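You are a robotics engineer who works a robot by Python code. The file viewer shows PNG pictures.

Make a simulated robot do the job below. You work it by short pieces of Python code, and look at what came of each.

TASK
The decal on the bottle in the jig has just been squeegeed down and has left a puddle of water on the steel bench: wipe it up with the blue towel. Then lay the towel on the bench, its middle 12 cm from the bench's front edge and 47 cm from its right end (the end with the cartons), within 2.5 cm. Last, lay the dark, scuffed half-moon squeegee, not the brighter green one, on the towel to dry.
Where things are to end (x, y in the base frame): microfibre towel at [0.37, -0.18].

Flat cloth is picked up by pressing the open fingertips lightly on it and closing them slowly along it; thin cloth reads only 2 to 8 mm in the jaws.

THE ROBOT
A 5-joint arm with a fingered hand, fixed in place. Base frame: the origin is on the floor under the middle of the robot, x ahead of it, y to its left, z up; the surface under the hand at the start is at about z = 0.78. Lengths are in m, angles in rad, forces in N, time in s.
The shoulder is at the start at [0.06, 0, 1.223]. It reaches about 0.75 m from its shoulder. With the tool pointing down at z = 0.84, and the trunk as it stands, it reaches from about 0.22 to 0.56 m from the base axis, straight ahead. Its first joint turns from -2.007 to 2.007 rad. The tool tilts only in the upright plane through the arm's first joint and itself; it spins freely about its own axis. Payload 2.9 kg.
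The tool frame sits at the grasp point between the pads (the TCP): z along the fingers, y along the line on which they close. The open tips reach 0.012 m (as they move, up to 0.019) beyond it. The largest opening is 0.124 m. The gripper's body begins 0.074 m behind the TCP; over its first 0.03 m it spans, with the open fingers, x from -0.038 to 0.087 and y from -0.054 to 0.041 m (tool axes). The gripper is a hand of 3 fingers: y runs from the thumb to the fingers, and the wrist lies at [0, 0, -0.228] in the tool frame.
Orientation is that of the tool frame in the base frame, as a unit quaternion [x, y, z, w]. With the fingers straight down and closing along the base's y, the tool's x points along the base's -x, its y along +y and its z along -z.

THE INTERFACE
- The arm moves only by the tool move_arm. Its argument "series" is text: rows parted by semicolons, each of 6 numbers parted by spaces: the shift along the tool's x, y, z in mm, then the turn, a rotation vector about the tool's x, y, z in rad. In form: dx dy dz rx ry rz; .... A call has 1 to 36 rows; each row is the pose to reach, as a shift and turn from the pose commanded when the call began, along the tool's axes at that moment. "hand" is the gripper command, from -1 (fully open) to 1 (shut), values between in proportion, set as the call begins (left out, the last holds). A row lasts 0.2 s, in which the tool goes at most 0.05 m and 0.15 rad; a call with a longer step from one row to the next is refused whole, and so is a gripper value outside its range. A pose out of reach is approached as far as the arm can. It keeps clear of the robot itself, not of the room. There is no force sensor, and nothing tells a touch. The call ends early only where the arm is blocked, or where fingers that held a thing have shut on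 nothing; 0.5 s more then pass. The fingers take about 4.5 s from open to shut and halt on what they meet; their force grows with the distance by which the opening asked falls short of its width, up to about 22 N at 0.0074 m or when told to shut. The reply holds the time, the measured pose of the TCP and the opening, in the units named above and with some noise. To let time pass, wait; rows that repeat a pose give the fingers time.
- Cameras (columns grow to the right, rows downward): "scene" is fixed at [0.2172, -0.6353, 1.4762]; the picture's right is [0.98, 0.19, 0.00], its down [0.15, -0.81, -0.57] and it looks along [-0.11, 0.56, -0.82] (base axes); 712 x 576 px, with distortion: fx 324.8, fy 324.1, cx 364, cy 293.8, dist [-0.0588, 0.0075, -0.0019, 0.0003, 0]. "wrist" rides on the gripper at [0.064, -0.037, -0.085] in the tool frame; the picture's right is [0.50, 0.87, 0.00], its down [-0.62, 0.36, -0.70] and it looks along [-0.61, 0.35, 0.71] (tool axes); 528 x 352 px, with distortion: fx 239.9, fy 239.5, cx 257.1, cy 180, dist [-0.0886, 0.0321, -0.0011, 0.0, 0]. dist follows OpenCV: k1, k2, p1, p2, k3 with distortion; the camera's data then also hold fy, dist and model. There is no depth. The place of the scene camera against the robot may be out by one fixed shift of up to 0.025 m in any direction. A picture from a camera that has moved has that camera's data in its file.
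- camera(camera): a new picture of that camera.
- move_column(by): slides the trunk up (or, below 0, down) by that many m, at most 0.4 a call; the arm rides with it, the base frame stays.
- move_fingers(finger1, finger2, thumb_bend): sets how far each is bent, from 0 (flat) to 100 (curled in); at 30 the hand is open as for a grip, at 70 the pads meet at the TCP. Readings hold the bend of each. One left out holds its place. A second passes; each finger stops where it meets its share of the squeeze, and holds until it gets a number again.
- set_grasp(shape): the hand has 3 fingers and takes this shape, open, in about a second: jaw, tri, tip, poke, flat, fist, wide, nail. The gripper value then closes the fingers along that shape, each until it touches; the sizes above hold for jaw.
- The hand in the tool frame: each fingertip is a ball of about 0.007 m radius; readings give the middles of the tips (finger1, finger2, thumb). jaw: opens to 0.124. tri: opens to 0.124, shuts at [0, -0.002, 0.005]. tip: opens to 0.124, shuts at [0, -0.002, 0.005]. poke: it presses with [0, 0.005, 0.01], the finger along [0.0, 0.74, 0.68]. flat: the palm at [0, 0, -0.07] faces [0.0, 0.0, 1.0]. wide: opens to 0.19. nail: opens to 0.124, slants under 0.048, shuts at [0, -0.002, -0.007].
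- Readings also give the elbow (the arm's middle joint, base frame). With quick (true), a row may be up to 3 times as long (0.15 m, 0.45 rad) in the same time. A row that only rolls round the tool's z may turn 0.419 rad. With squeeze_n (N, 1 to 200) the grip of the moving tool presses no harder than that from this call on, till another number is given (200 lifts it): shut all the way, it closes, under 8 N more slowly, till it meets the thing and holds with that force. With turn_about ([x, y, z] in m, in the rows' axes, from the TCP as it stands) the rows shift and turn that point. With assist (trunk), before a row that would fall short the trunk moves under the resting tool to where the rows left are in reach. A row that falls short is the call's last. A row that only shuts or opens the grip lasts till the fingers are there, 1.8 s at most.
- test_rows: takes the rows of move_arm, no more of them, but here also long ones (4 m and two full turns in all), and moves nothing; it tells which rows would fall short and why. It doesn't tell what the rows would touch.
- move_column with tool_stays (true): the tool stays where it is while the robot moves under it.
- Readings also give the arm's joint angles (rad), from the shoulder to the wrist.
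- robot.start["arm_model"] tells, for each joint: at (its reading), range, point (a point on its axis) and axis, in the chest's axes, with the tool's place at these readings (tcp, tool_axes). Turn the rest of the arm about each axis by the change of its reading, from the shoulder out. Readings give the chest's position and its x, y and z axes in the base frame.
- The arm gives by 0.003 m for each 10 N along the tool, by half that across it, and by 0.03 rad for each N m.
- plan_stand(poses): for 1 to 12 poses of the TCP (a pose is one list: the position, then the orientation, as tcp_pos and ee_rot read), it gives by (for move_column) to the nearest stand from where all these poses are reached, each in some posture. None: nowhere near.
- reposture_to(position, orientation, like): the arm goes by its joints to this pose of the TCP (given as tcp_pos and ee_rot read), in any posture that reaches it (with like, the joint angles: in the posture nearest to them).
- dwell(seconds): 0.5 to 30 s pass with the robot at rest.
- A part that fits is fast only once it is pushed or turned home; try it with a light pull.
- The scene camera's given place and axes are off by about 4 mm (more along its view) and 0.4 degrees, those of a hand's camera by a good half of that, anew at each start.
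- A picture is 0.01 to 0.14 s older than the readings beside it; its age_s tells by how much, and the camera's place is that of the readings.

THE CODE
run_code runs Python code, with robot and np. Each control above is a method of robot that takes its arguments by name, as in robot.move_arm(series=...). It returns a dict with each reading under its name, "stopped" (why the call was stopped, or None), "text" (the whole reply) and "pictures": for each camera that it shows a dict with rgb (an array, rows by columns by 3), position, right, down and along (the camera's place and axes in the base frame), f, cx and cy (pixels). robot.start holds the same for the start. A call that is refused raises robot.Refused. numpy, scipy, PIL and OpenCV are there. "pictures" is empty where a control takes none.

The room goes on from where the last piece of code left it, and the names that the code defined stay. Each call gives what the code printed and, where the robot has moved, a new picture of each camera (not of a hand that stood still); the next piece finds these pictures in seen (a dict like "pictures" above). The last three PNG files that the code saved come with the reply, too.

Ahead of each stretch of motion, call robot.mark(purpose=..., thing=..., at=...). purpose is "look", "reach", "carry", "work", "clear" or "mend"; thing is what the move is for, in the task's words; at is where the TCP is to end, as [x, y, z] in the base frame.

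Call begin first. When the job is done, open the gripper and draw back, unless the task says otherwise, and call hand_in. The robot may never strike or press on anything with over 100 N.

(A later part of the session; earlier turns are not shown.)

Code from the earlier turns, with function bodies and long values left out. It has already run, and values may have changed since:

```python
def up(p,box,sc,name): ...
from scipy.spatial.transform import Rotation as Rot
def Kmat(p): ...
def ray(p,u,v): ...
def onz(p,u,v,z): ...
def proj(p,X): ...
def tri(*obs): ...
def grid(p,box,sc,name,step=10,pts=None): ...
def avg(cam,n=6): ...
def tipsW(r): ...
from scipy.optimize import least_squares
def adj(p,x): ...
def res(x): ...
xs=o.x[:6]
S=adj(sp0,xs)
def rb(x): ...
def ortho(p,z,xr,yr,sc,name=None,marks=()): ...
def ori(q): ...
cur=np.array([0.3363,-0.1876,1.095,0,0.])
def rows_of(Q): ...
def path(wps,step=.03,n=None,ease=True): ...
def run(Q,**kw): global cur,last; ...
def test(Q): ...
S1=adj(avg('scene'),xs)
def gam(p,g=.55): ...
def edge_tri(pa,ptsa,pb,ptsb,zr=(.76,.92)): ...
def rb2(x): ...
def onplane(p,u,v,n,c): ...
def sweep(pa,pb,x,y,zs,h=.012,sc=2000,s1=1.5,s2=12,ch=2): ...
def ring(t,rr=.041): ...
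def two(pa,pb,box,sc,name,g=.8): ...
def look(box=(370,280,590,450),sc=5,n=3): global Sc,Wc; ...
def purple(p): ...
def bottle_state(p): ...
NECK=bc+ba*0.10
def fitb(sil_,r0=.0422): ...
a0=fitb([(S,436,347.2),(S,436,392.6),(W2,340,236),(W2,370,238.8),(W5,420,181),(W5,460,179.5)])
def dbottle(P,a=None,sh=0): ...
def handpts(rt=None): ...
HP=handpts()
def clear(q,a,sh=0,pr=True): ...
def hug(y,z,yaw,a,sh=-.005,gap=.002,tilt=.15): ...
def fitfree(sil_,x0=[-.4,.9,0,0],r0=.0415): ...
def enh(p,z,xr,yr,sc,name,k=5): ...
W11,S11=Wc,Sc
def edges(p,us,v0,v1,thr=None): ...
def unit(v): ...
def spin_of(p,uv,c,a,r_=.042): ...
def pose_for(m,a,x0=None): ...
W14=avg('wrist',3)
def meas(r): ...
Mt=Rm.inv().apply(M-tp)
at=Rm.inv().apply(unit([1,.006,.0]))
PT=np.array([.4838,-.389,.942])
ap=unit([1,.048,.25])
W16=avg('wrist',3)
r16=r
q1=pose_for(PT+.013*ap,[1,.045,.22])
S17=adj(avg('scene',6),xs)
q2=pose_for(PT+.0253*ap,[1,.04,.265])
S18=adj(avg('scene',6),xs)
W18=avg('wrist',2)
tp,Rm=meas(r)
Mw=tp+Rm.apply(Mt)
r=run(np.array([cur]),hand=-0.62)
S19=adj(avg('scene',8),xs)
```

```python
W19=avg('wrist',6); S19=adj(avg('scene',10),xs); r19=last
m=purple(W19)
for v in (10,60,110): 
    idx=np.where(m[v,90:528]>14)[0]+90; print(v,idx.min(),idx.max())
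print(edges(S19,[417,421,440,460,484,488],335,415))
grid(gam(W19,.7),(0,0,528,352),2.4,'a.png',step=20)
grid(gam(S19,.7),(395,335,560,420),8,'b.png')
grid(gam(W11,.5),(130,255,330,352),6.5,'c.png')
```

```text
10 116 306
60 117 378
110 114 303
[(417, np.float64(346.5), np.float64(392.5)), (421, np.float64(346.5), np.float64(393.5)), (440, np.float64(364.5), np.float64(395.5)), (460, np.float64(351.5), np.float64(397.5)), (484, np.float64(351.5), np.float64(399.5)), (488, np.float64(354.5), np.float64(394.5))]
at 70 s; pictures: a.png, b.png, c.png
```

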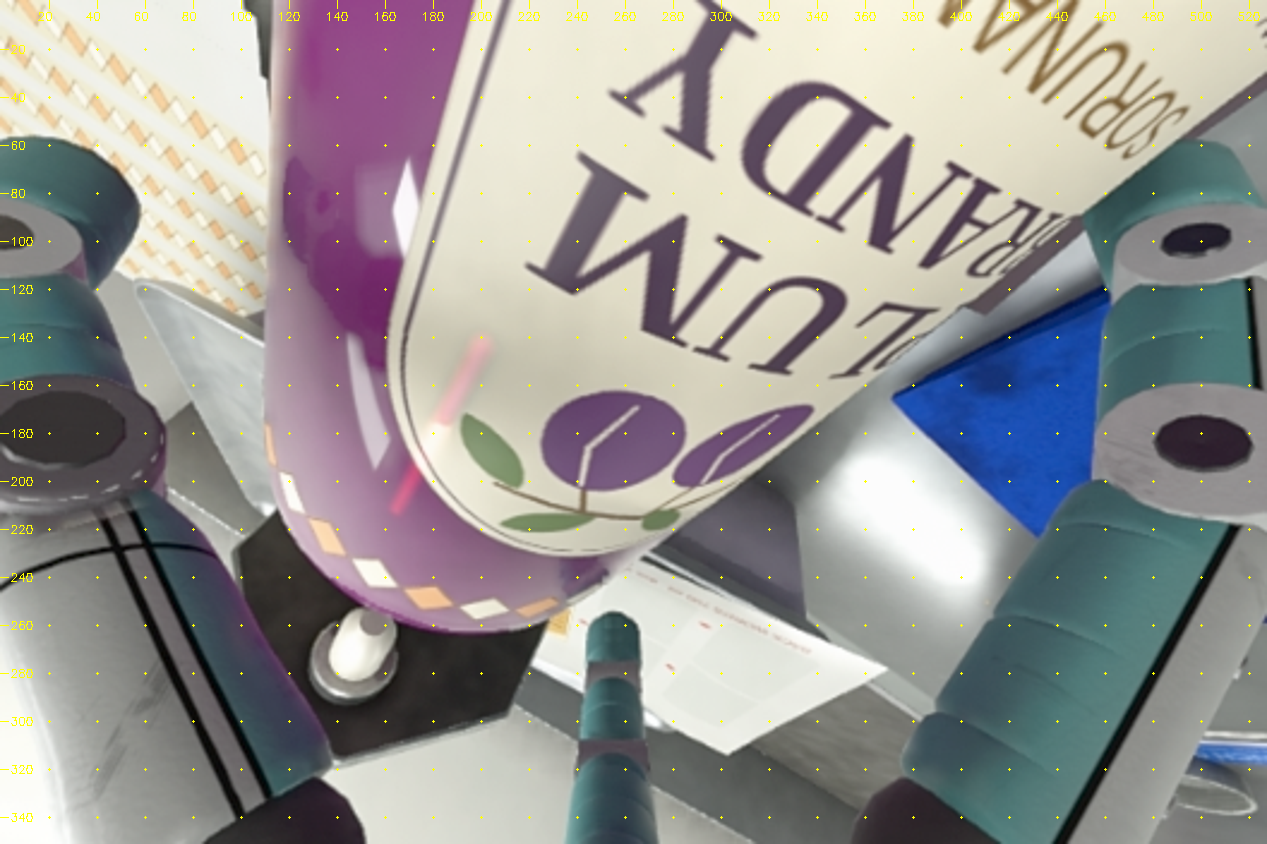

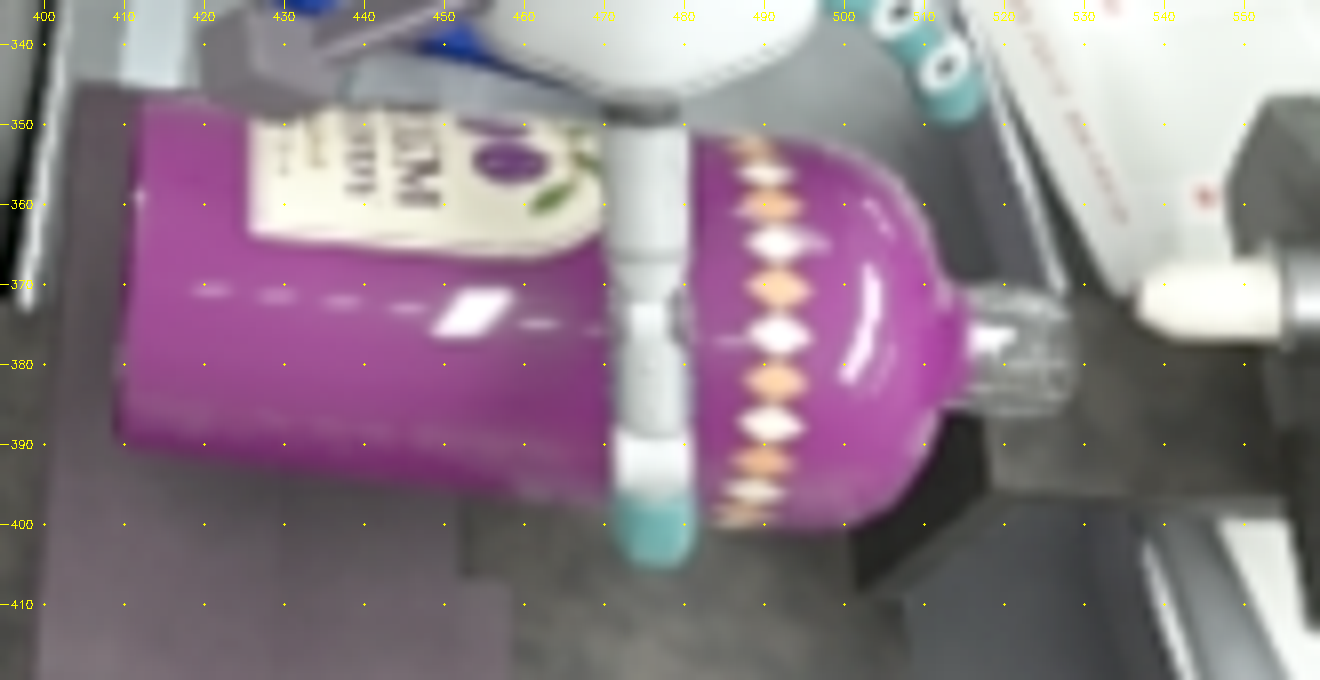

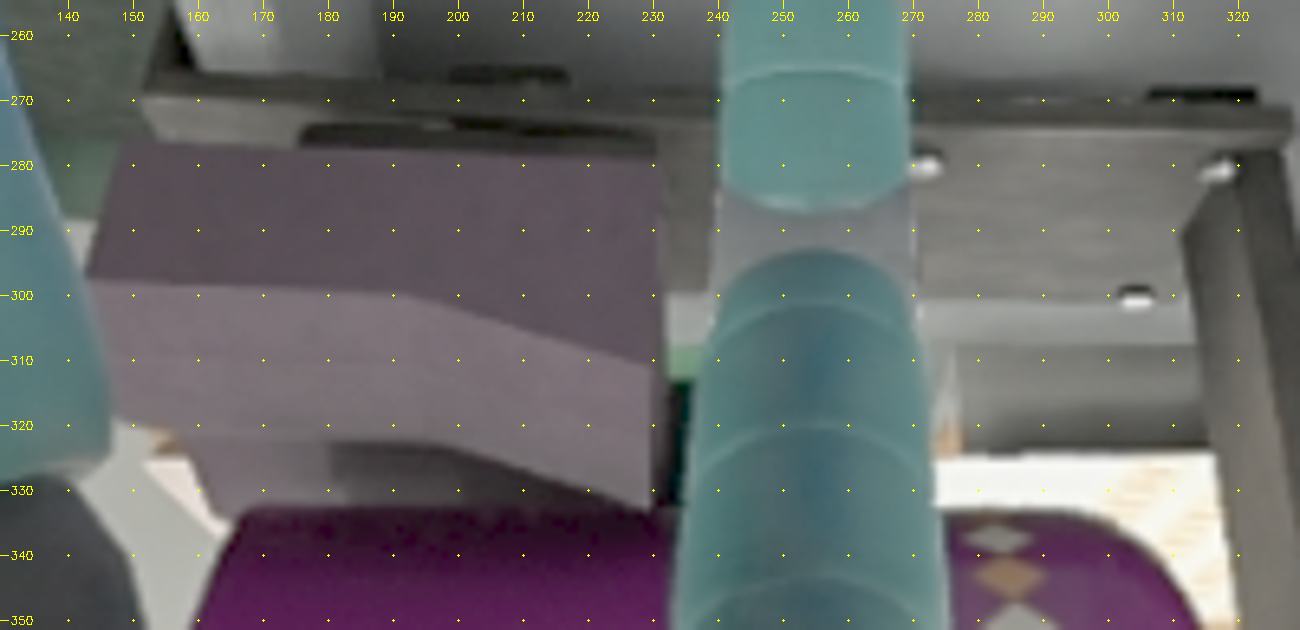

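```python
c19,a19=fitfree([(W19,112,20),(W19,110.5,80),(W19,109.3,140),(W19,520,37),(W19,440,98),(W19,360,160),(W19,310,196),(S,417,346.5),(S,417,391.3),(S,460,397.3),(S,484,351.3),(S,484,400)],r0=.0432)
M19=onplane(S,527,378.6,[0,0,1],[0,0,c19[2]+a19[2]*.08]); print(M19,c19+a19*((M19-c19)@a19))
M0=np.array([.509,-.388,.948]); 
for t in (0,.107,.13,.214): print(t,np.linalg.norm((M19-t*a19)-(M0-t*a0)))
print('spin',spin_of(S,(425.8,363.5),c19,a19)+22.8, spin_of(S,(442.5,362.3),NECK,unit([1,.046,.26]))+22.8)
for uv in [(150,320),(165,321.5),(180,322),(197,323),(215,328),(229,333)]: print(uv,onplane(W11,*uv,[0,1,0],[0,-.366,0]))
tp,Rm=meas(r19); print('in tool',Rm.inv().apply(M19-tp),Rm.inv().apply(a19))
```

```text
[-0.3955  0.909   0.0228  0.106 ] [ 0.0004  0.0001 -0.0004  0.0007  0.0009  0.0013  0.001  -0.0032 -0.0014
  0.0006 -0.0007  0.0007]
[ 0.4749 -0.393   0.9175] [ 0.475  -0.3938  0.917 ]
0 0.04601684074430192
0.107 0.04031935840424447
0.13 0.03963307681992042
0.214 0.0390293333122633
spin 12.825352021572614 20.385383679828486
(150, 320) [ 0.2546 -0.366   0.8583]
(165, 321.5) [ 0.272  -0.366   0.8589]
(180, 322) [ 0.2893 -0.366   0.8586]
(197, 323) [ 0.3091 -0.366   0.8587]
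(215, 328) [ 0.3306 -0.366   0.8632]
(229, 333) [ 0.3473 -0.366   0.8679]
in tool [-0.0901 -0.0183  0.0177] [-0.988   0.0239  0.1523]
at 70 s; pictures: none, as the robot has not moved
```

```python
Mt=np.array([-.131,-.0165,-.004]); at=np.array([-1.,0,0])
G3=pose_for(c19+a19*((M19-c19)@a19),a19); print(G3)
Q=path([G3],n=6)
for q in Q:
    tips=ori(q).apply(np.array(last['fingertips']))+q[:3]; D=tips-c19
    palm=ori(q).apply(HP['body'][0])+q[:3]-c19
    print((np.linalg.norm(D-np.outer(D@a19,a19),axis=1)-.05).round(4),(np.linalg.norm(palm-np.outer(palm@a19,a19),axis=1)-.043).min().round(3))
    assert (np.linalg.norm(D-np.outer(D@a19,a19),axis=1)-.05).min()>.003
robot.mark(purpose='mend',thing='bottle in the jig',at=list(G3[:3]))
r=run(Q); W20=avg('wrist',2)
two(W14,W20,(0,0,528,352),1.4,'a.png')
```

```text
[ 0.3451 -0.381   0.8968  0.1808  0.015 ]
[0.0143 0.0143 0.0144] 0.025
[0.0132 0.013  0.0149] 0.025
[0.0117 0.0116 0.0157] 0.024
[0.0103 0.0102 0.0167] 0.024
[0.0091 0.0091 0.0176] 0.023
[0.0083 0.0084 0.0183] 0.023
stopped None t 72.0 cmd [ 0.3451 -0.381   0.8968  0.1808  0.015 ] tcp [0.3444, -0.3801, 0.8977] err [-0.0007  0.0009  0.0009] rot err [-0.0004 -0.0033 -0.0028] open 0.1551 bend [14.0, 15.0, 9.0] 
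 tips [[0.0736, 0.0418, -0.0047], [-0.0723, 0.0419, -0.0054], [-0.0007, -0.0848, -0.0047]] j [0.929, 1.208, 0.0, 1.379, 0.0, 0.37, -2.51]
at 72 s; pictures: scene, wrist, a.png
```

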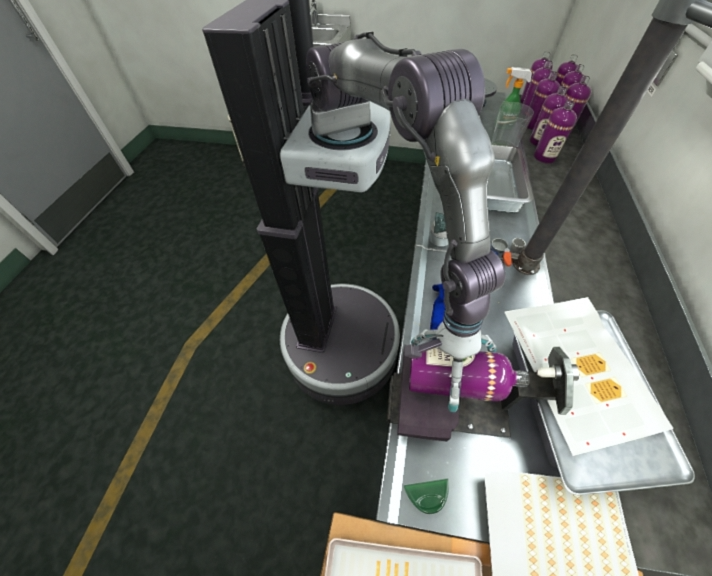

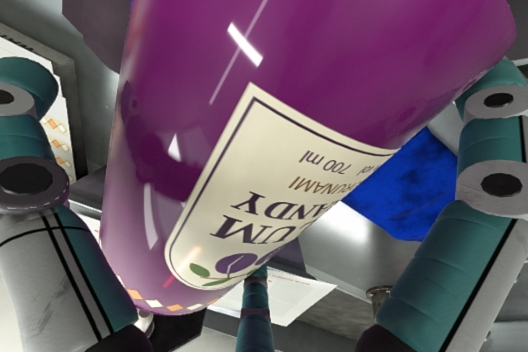

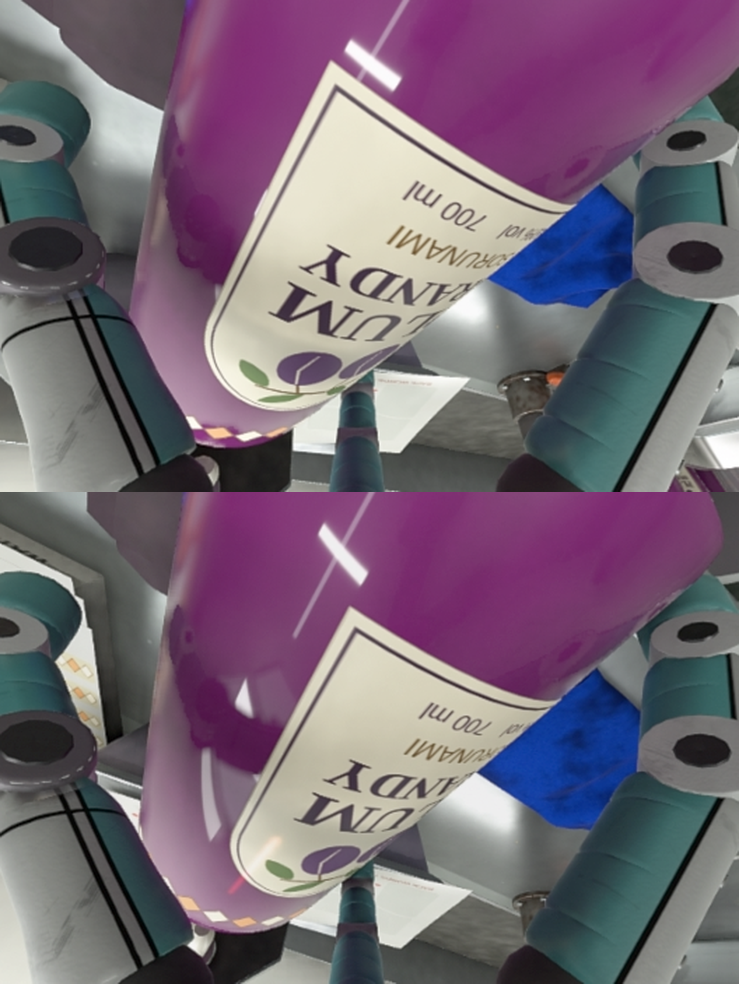

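```python
r=run(path([G3+[0,-.001,-.002,0,0]],n=5,ease=False),hand=1)
W21=avg('wrist',4); S21=adj(avg('scene',8),xs); r21=r
grid(gam(W16,.7),(60,0,528,352),2.6,'a.png',step=20)
grid(gam(W21,.7),(60,0,528,352),2.6,'b.png',step=20)
grid(gam(S21,.7),(395,335,560,420),8,'c.png')
```

```text
stopped None t 75.3 cmd [ 0.3451 -0.382   0.8948  0.1808  0.015 ] tcp [0.3455, -0.3799, 0.8972] err [0.0004 0.0021 0.0024] rot err [-0.0022 -0.0035 -0.0028] open 0.1063 bend [40.0, 40.0, 35.0] 
 tips [[0.046, 0.0264, 0.0084], [-0.0455, 0.027, 0.0062], [-0.0002, -0.0651, 0.0045]] j [0.929, 1.208, 0.0, 1.381, 0.0, 0.368, -2.51]
at 75 s; pictures: scene, wrist, a.png, b.png, c.png
```

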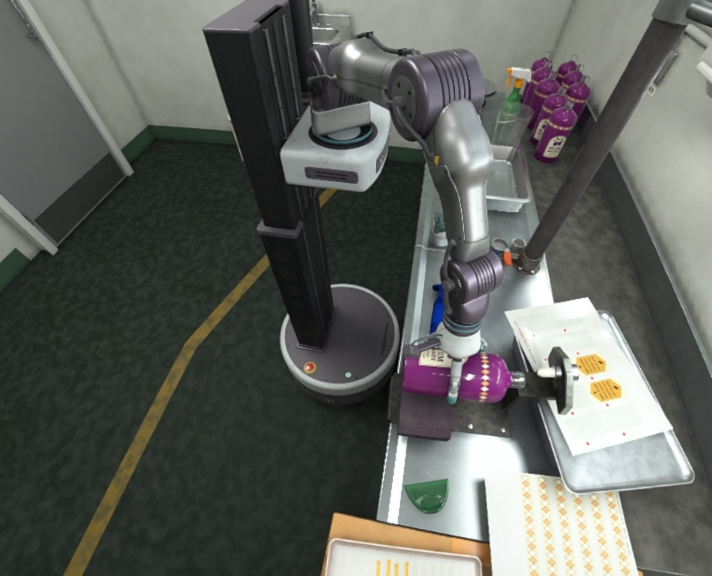

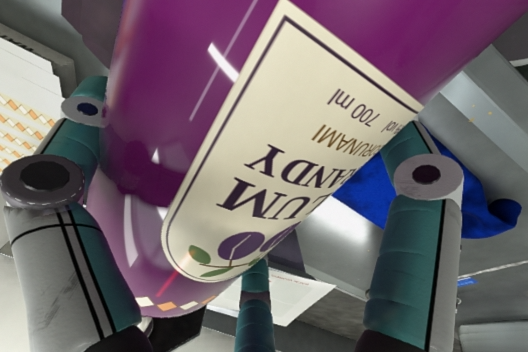

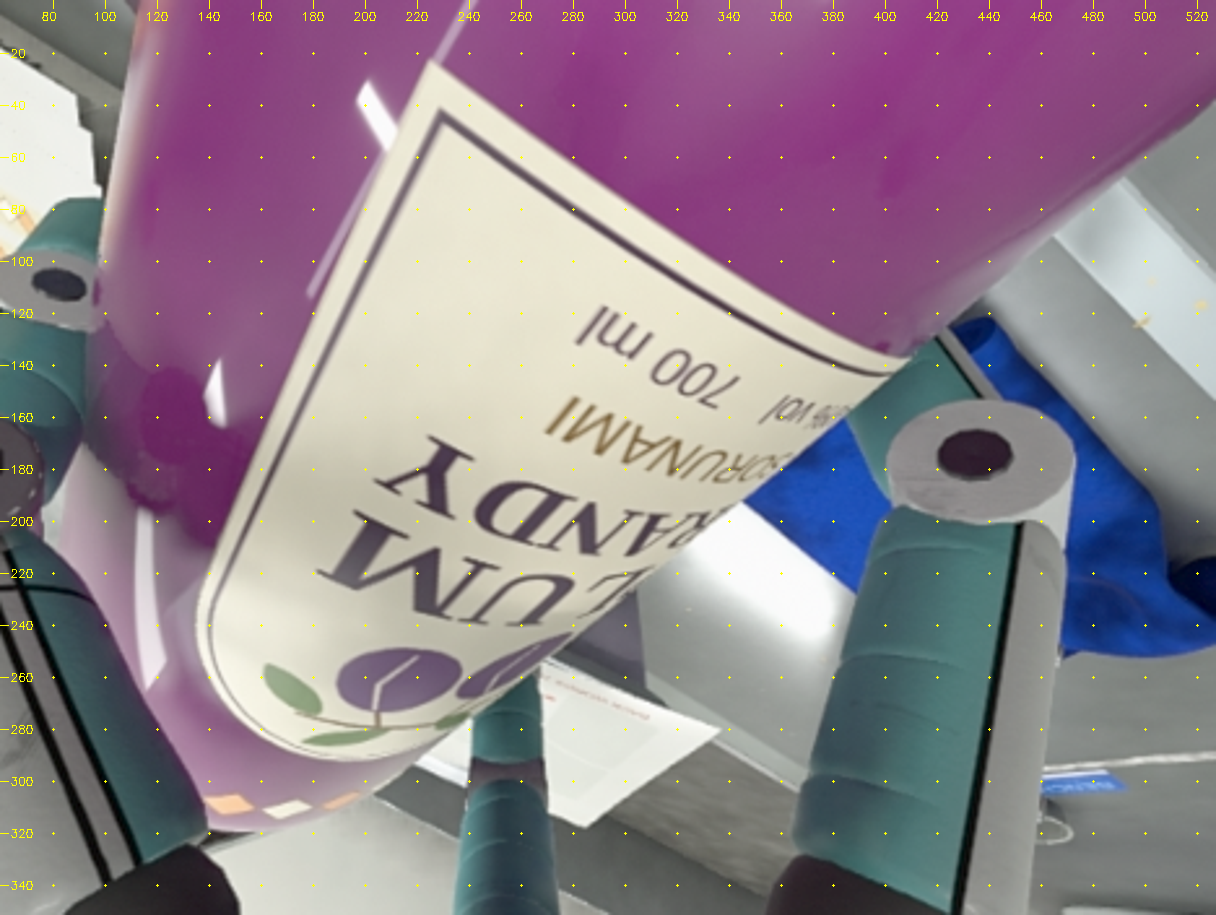

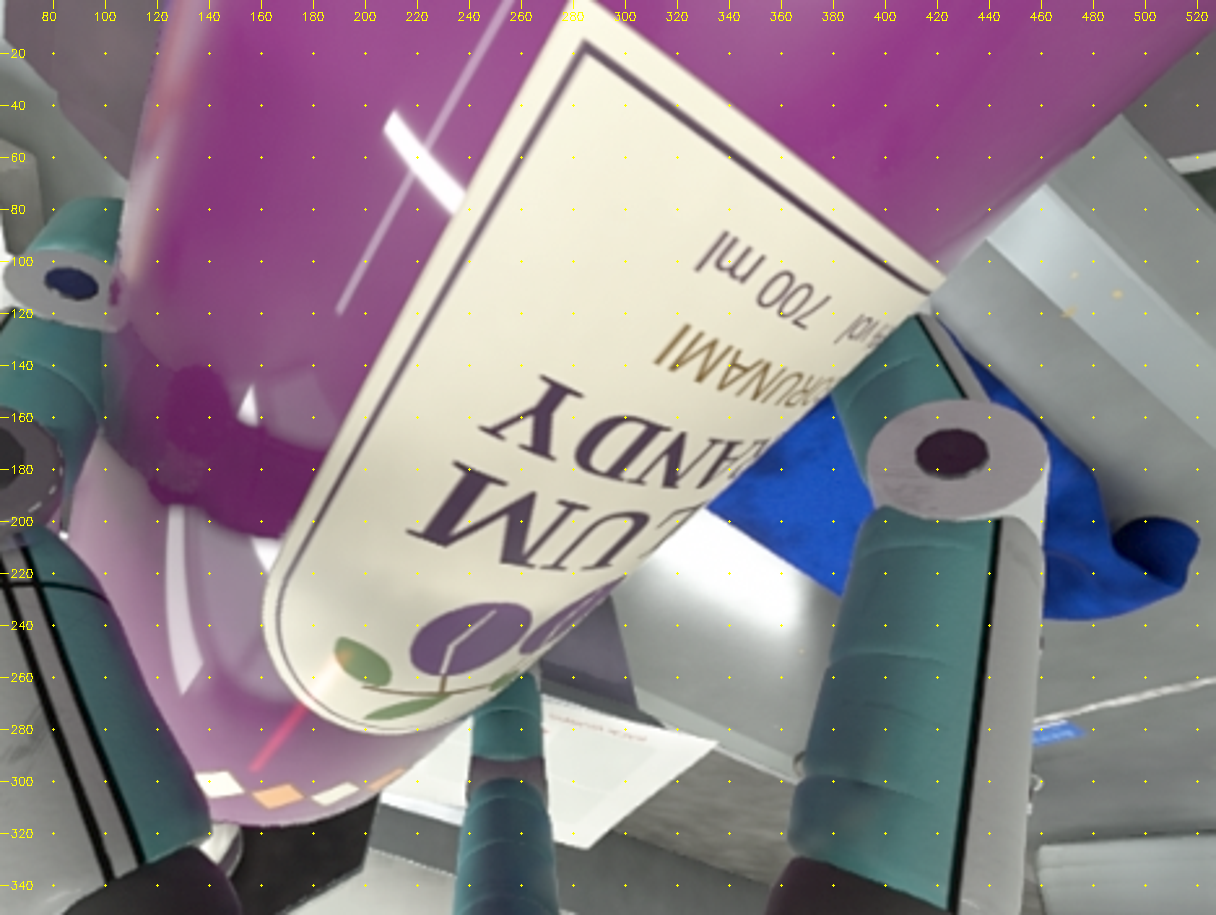

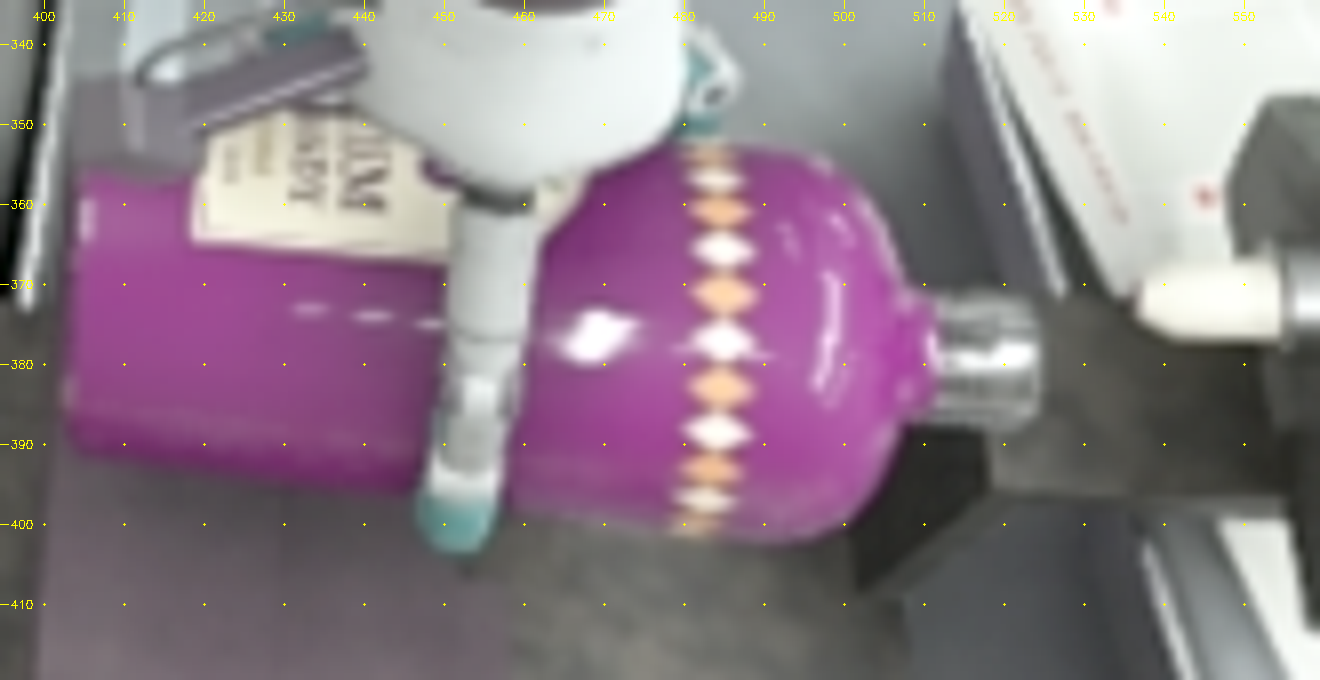

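```python
def cyl_hit(p,uv,c,a,r_=.043):
    o_,d=ray(p,*uv); w=o_-c; wp_=w-a*(w@a); dp=d-a*(d@a); t=np.roots([dp@dp,2*wp_@dp,wp_@wp_-r_*r_]).real.min(); return o_+t*d
tp16,R16=meas(r16); Mt16=np.array([-0.1298,-0.0217,-0.0029]); at16=unit([-1,-.006,.002])
M16=tp16+R16.apply(Mt16); a16=R16.apply(at16)
def sdist(p,uv,c,a):
    o_,d=ray(p,*uv); return abs((o_-c)@unit(np.cross(a,d)))
s16=[(110,10),(99.5,72),(90,171),(520,45),(470,87),(340,196),(300,229)]; s21=[(123,10),(109,72),(98,165),(520,14),(450,81),(325,202),(285,241)]
rr=[sdist(W16,uv,M16,a16) for uv in s16]; print(np.round(rr,4))
F=[((229,43.5),(284,15.5)),((224,168),(267.5,145)),((204.5,189),(244.5,164.5)),((196,197),(234,178)),((182,219),(217,204.5)),((161,255),(189.5,245)),((205,279),(230,266)),((175.5,285),(200,276)),((220,251),(250,234.5)),((170,311),(188,304.5)),((147,308.5),(166,306)),((335,156),(371,126))]
P16=np.array([cyl_hit(W16,a,M16,a16,np.mean(rr)) for a,b in F]); P16t=R16.inv().apply(P16-tp16)
tp,Rm=meas(r21)
def f(x):
    Rx=Rot.from_rotvec(x[3:]); W_=lambda P: tp+Rm.apply(Rx.apply(P)+x[:3]); m_=W_(Mt16); a_=Rm.apply(Rx.apply(at16))
    return np.r_[(proj(W21,W_(P16t))-np.array([b for a,b in F])).ravel()/1.5,[(sdist(W21,uv,m_,a_)-r_)/.0004 for uv,r_ in zip(s21,rr)],(proj(S,m_)[0]-[522.8,379.8])/.7]
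o2=least_squares(f,np.zeros(6),x_scale=.01,loss='soft_l1'); print(o2.x,o2.fun.round(1))
Rx=Rot.from_rotvec(o2.x[3:]); Mt=Rx.apply(Mt16)+o2.x[:3]; at=Rx.apply(at16); print(Mt,at,tp+Rm.apply(Mt),Rm.apply(at))
print(spin_of(S,(418.3,364.5),tp+Rm.apply(Mt),Rm.apply(at))+22.8)
q=pose_for(PT+.0253*ap,[1,.04,.26]); print(q,np.degrees((ori(q)*Rm.inv()).as_rotvec()))
```

```text
[0.0438 0.0443 0.0438 0.0466 0.0468 0.0471 0.0473]
[ 0.0057 -0.0003  0.0058  0.1134 -0.0374 -0.0143] [ 0.4 -0.2 -0.3 -0.4 -0.   2.7  0.4  0.  -0.1 -0.7  0.   0.2 -0.3  0.4
  0.   0.2 -0.  -0.3  0.7  0.9  0.5 -0.1 -1.1 -0.6 -0.7  0.4  0.2 -1.5
 -1.   0.5  2.3  1.1 -0.4]
[-0.1242 -0.0194 -0.0042] [-0.9993  0.0102 -0.0352] [ 0.4685 -0.396   0.9177] [0.9893 0.0353 0.1417]
17.436344093339034
[ 0.3889 -0.3726  0.9119  0.3374 -0.0081] [-5.8683 -6.6388 -0.9822]
at 75 s; pictures: none, as the robot has not moved
```

```python
Mw=tp+Rm.apply(Mt)
qa=pose_for(Mw+[0,.002,.011],[1,.037,.15]); qc=pose_for(PT-.007*ap,[1,.045,.20])
robot.mark(purpose='mend',thing='bottle in the jig',at=list(qc[:3]))
r=run(path([qa,qc],n=7))
W22=avg('wrist',2); S22=adj(avg('scene',8),xs)
two(W21,W22,(0,0,528,352),1.4,'a.png')
tp,Rm=meas(r); Mw=tp+Rm.apply(Mt); print(Mw,Rm.apply(at))
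grid(gam(S22,.8),(500,350,580,405),13,'b.png',pts=[Mw,PT])
```

```text
stopped None t 77.9 cmd [ 0.3554 -0.3746  0.9117  0.272   0.009 ] tcp [0.3558, -0.3745, 0.9123] err [0.0004 0.0001 0.0006] rot err [-0.0022 -0.0011  0.001 ] open 0.105 bend [39.0, 40.0, 35.0] 
 tips [[0.0459, 0.0273, 0.0073], [-0.0455, 0.027, 0.0062], [-0.0002, -0.0651, 0.0045]] j [0.902, 1.131, 0.0, 1.532, 0.0, 0.204, -2.484]
[ 0.4774 -0.389   0.9411] [0.9794 0.0455 0.1969]
at 78 s; pictures: scene, wrist, a.png, b.png
```

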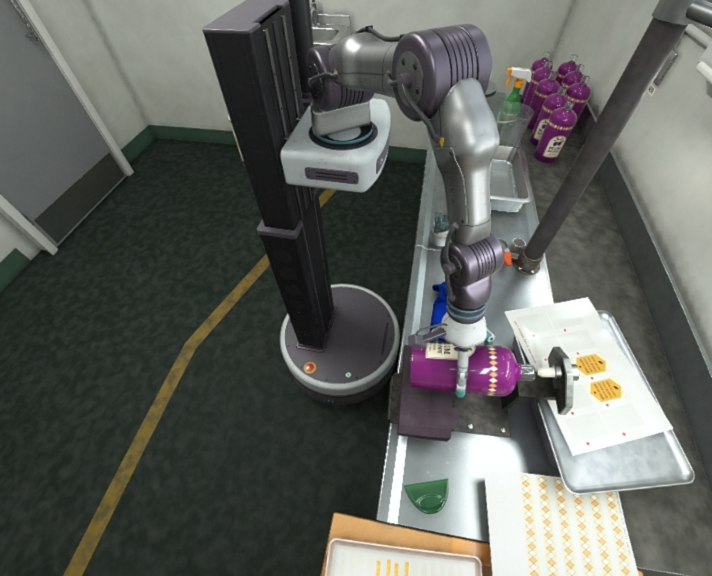

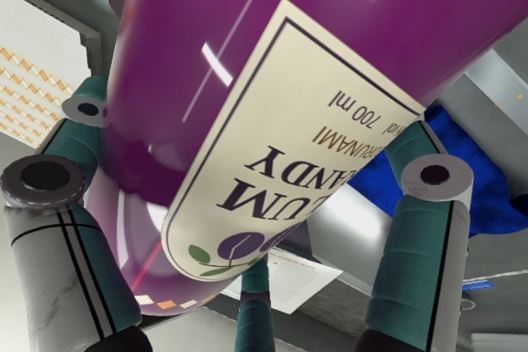

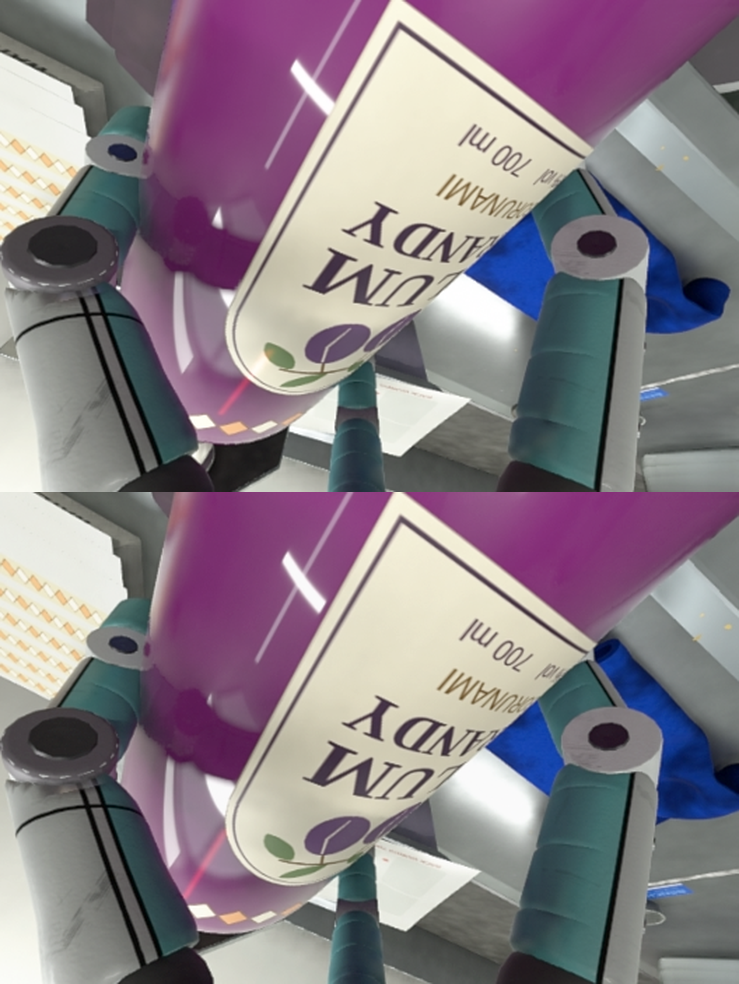

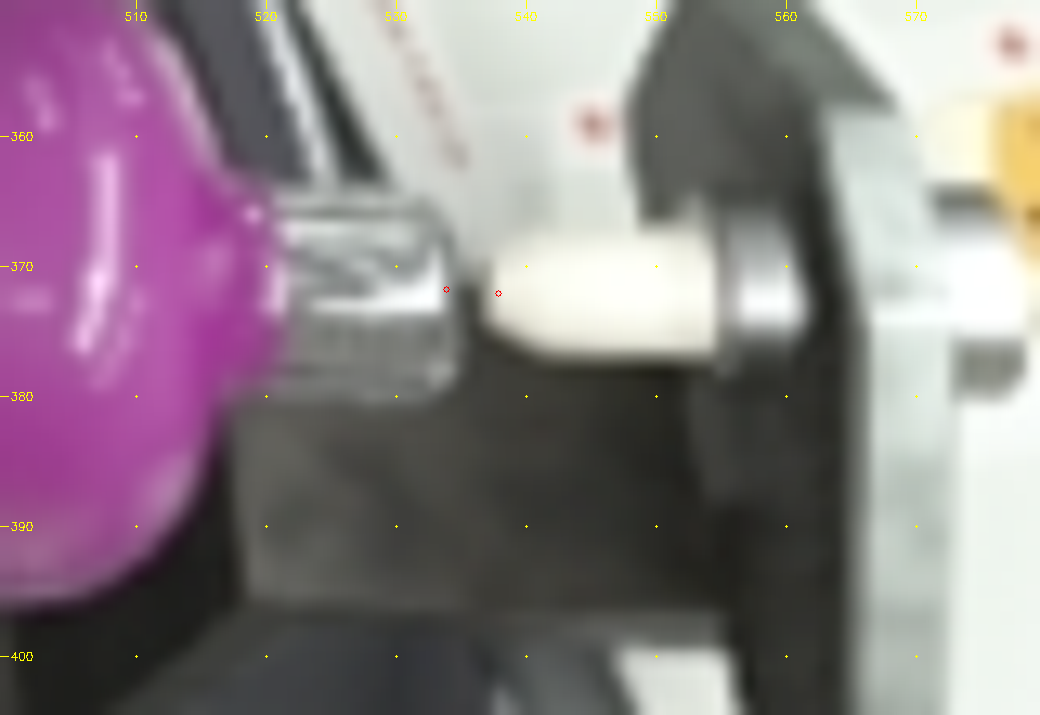

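```python
q1=pose_for(PT+.012*ap,[1,.045,.22]); q2=pose_for(PT+.026*ap,[1,.045,.275])
robot.mark(purpose='mend',thing='bottle in the jig',at=list(q2[:3]))
r=run(path([q1],n=5))
assert np.linalg.norm(np.array(r['tcp_pos'])-cur[:3])<.003
r=run(path([q2],n=6)); print(r['chest position'])
S23=adj(avg('scene',6),xs); W23=avg('wrist',2); tp,Rm=meas(r); Mw=tp+Rm.apply(Mt); print(Mw,Rm.apply(at))
two(S18,S23,(400,335,585,405),6.5,'a.png')
two(W22,W23,(0,0,528,352),1.4,'b.png')
```

```text
stopped None t 79.4 cmd [ 0.3745 -0.3737  0.9138  0.291   0.0057] tcp [0.3746, -0.3725, 0.9148] err [0.0001 0.0012 0.001 ] rot err [0.0018 0.0049 0.0081] open 0.1045 bend [39.0, 40.0, 35.0] 
 tips [[0.0459, 0.0273, 0.0073], [-0.0455, 0.027, 0.0062], [-0.0002, -0.0651, 0.0045]] j [0.871, 1.145, 0.0, 1.485, 0.0, 0.222, -2.456]
stopped None t 81.1 cmd [ 0.3901 -0.3732  0.9101  0.3593 -0.0077] tcp [0.3883, -0.3723, 0.91] err [-0.0018  0.0009 -0.0001] rot err [0.0001 0.0026 0.0074] open 0.1046 bend [39.0, 40.0, 35.0] 
 tips [[0.0459, 0.0273, 0.0073], [-0.0455, 0.027, 0.0062], [-0.0002, -0.0651, 0.0045]] j [0.848, 1.159, 0.0, 1.506, 0.0, 0.12, -2.419]
[0.0009, -0.0001, 1.2223]
[ 0.5074 -0.386   0.9479] [0.9636 0.0504 0.2624]
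at 81 s; pictures: scene, wrist, a.png, b.png
```

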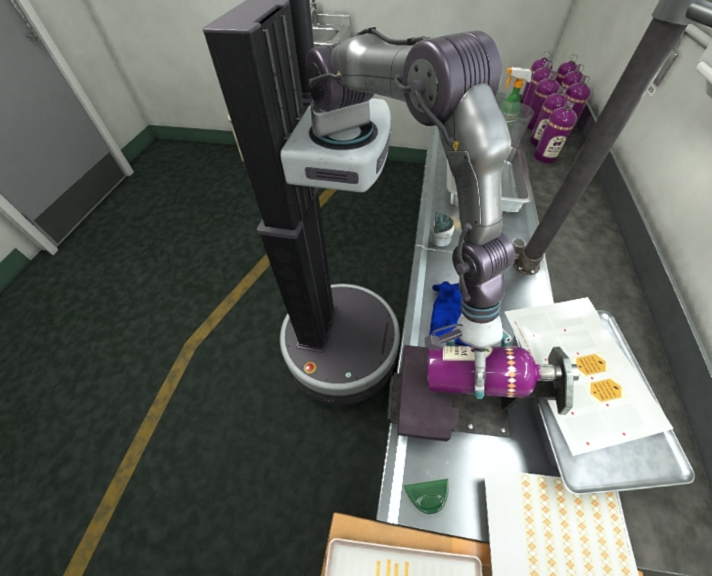

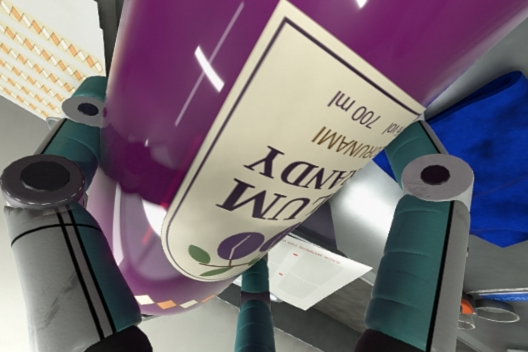

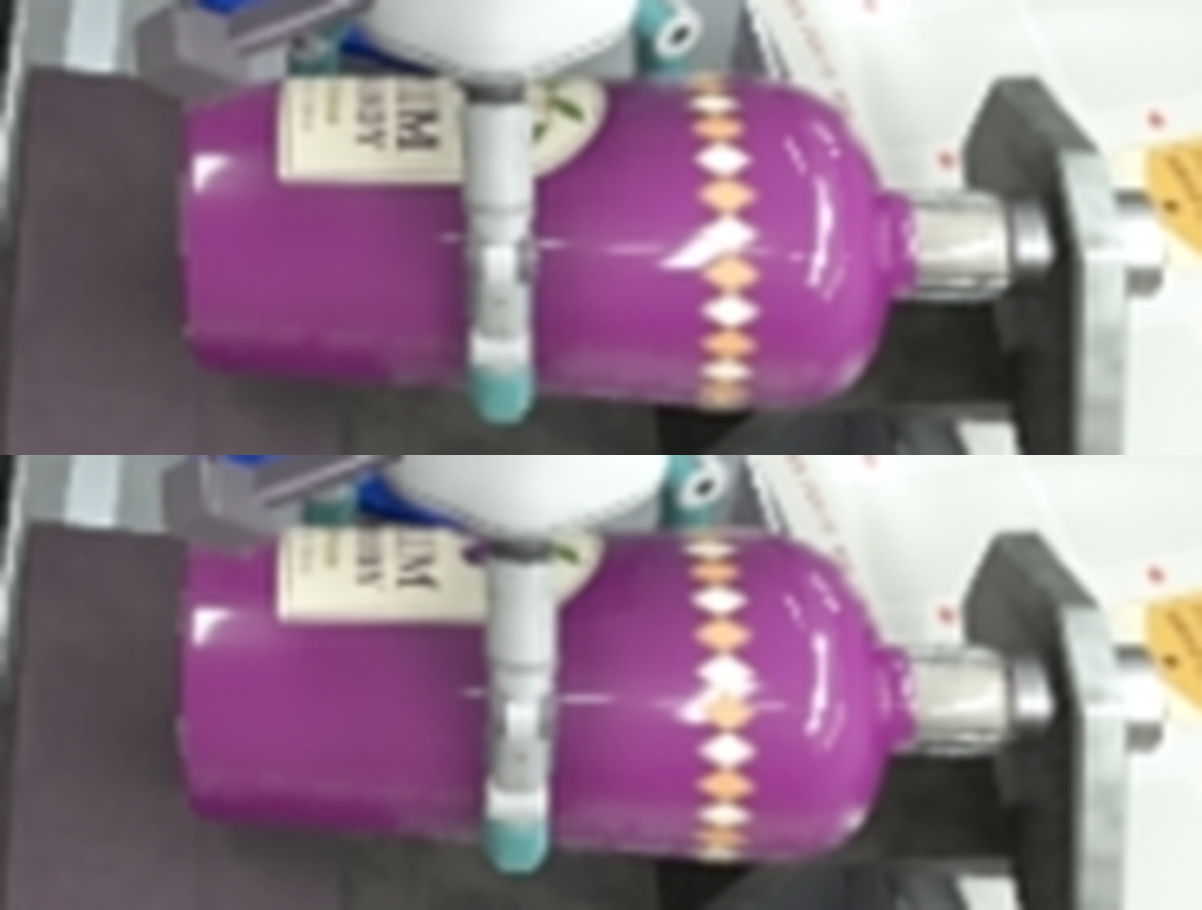

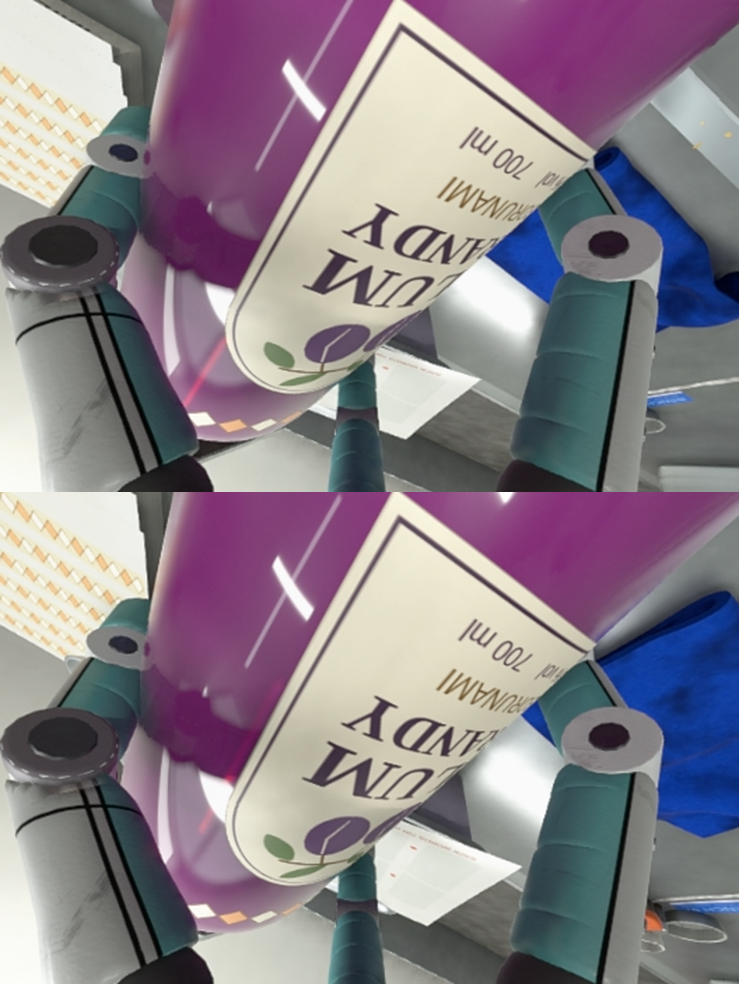

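```python
robot.mark(purpose='clear',thing='bottle in the jig',at=list(cur[:3]))
r=last=robot.move_fingers(thumb_bend=10); print(r['text'])
S24=adj(avg('scene',6),xs); W24=avg('wrist',2)
two(S1,S24,(400,335,585,405),6.5,'a.png')
two(W23,W24,(0,0,528,352),1.4,'b.png')
```

```text
clock: 82.4
tcp_pos: [0.3871, -0.3729, 0.9131]
ee_rot: [0.002, 0.984, -0.136, 0.119]
opening: 0.1042
shape: fingers
bend: [48.0, 63.0, 14.0]
fingertips: [[0.0336, 0.0194, 0.0093], [-0.0175, 0.0098, 0.0031], [0.0003, -0.0929, -0.0093]]
joint angles: [0.852, 1.155, 0.0, 1.508, 0.0, 0.115, -2.417]
elbow: [0.247, -0.2059, 1.3129]
trunk travel left (down, up): [-0.764, 0.226]
chest position: [-0.001, -0.0007, 1.2224]
chest axes: [[1.0, -0.0001, -0.0002], [0.0001, 1.0, 0.0], [0.0002, 0.0, 1.0]]
at 82 s; pictures: scene, wrist, a.png, b.png
```

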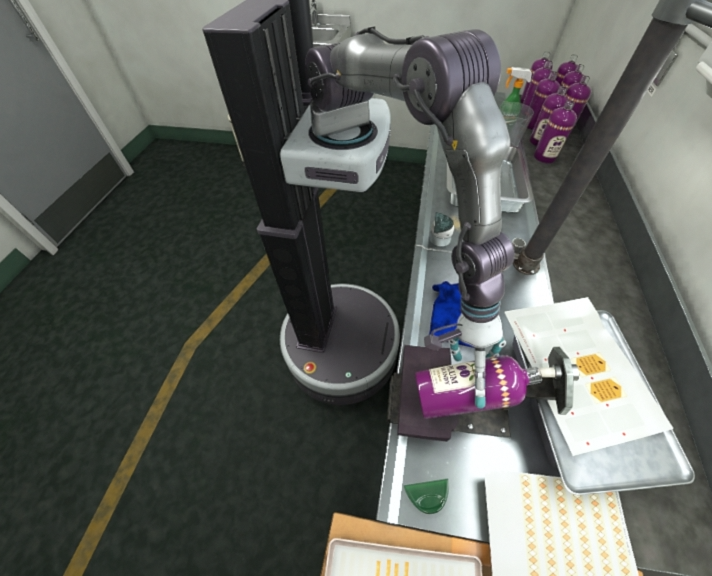

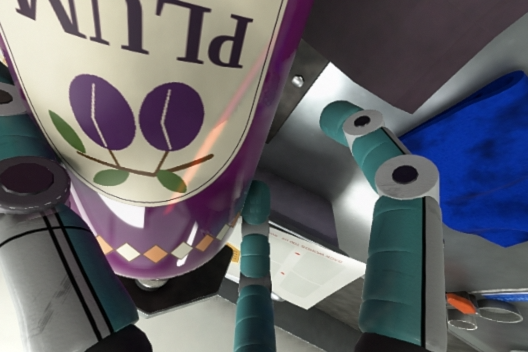

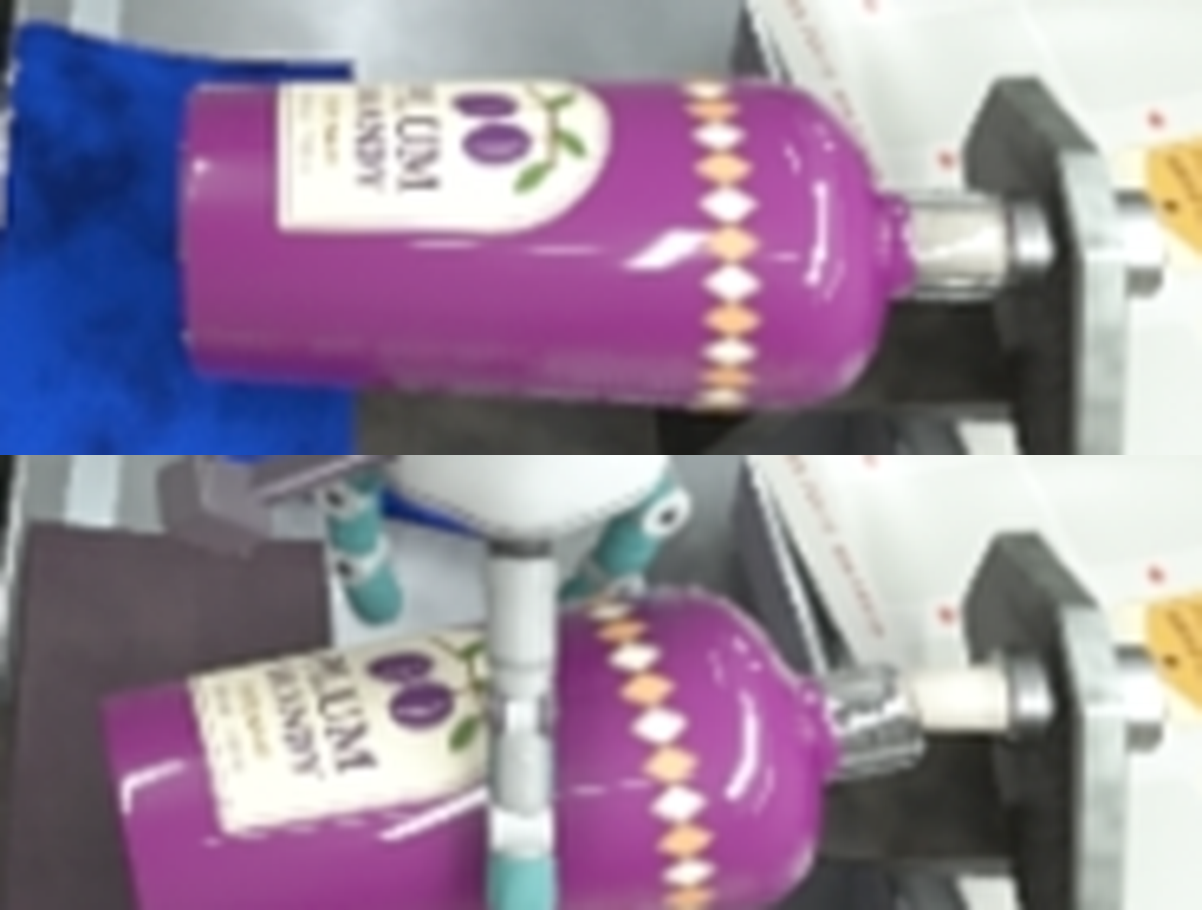

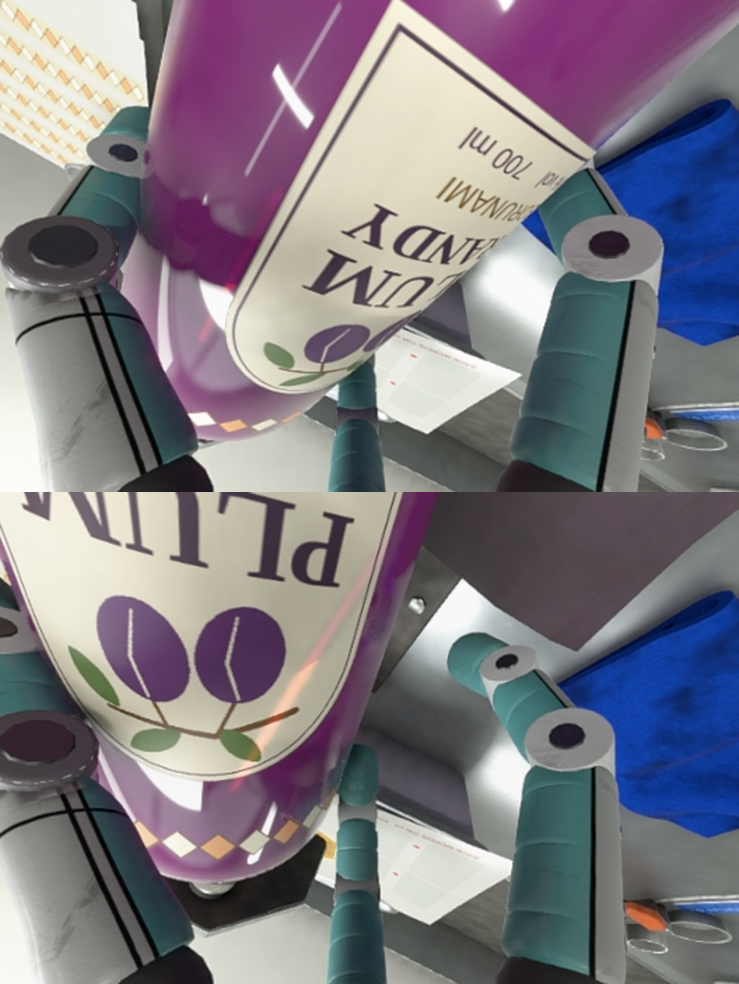

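```python
r24=last; W24=avg('wrist',4); S24=adj(avg('scene',10),xs)
grid(gam(W24,.7),(0,0,400,352),3,'a.png',step=20)
grid(gam(S24,.7),(395,335,565,435),7.5,'b.png')
grid(gam(S24,.9),(510,355,570,395),17,'c.png')
```

```text
at 82 s; pictures: a.png, b.png, c.png
```

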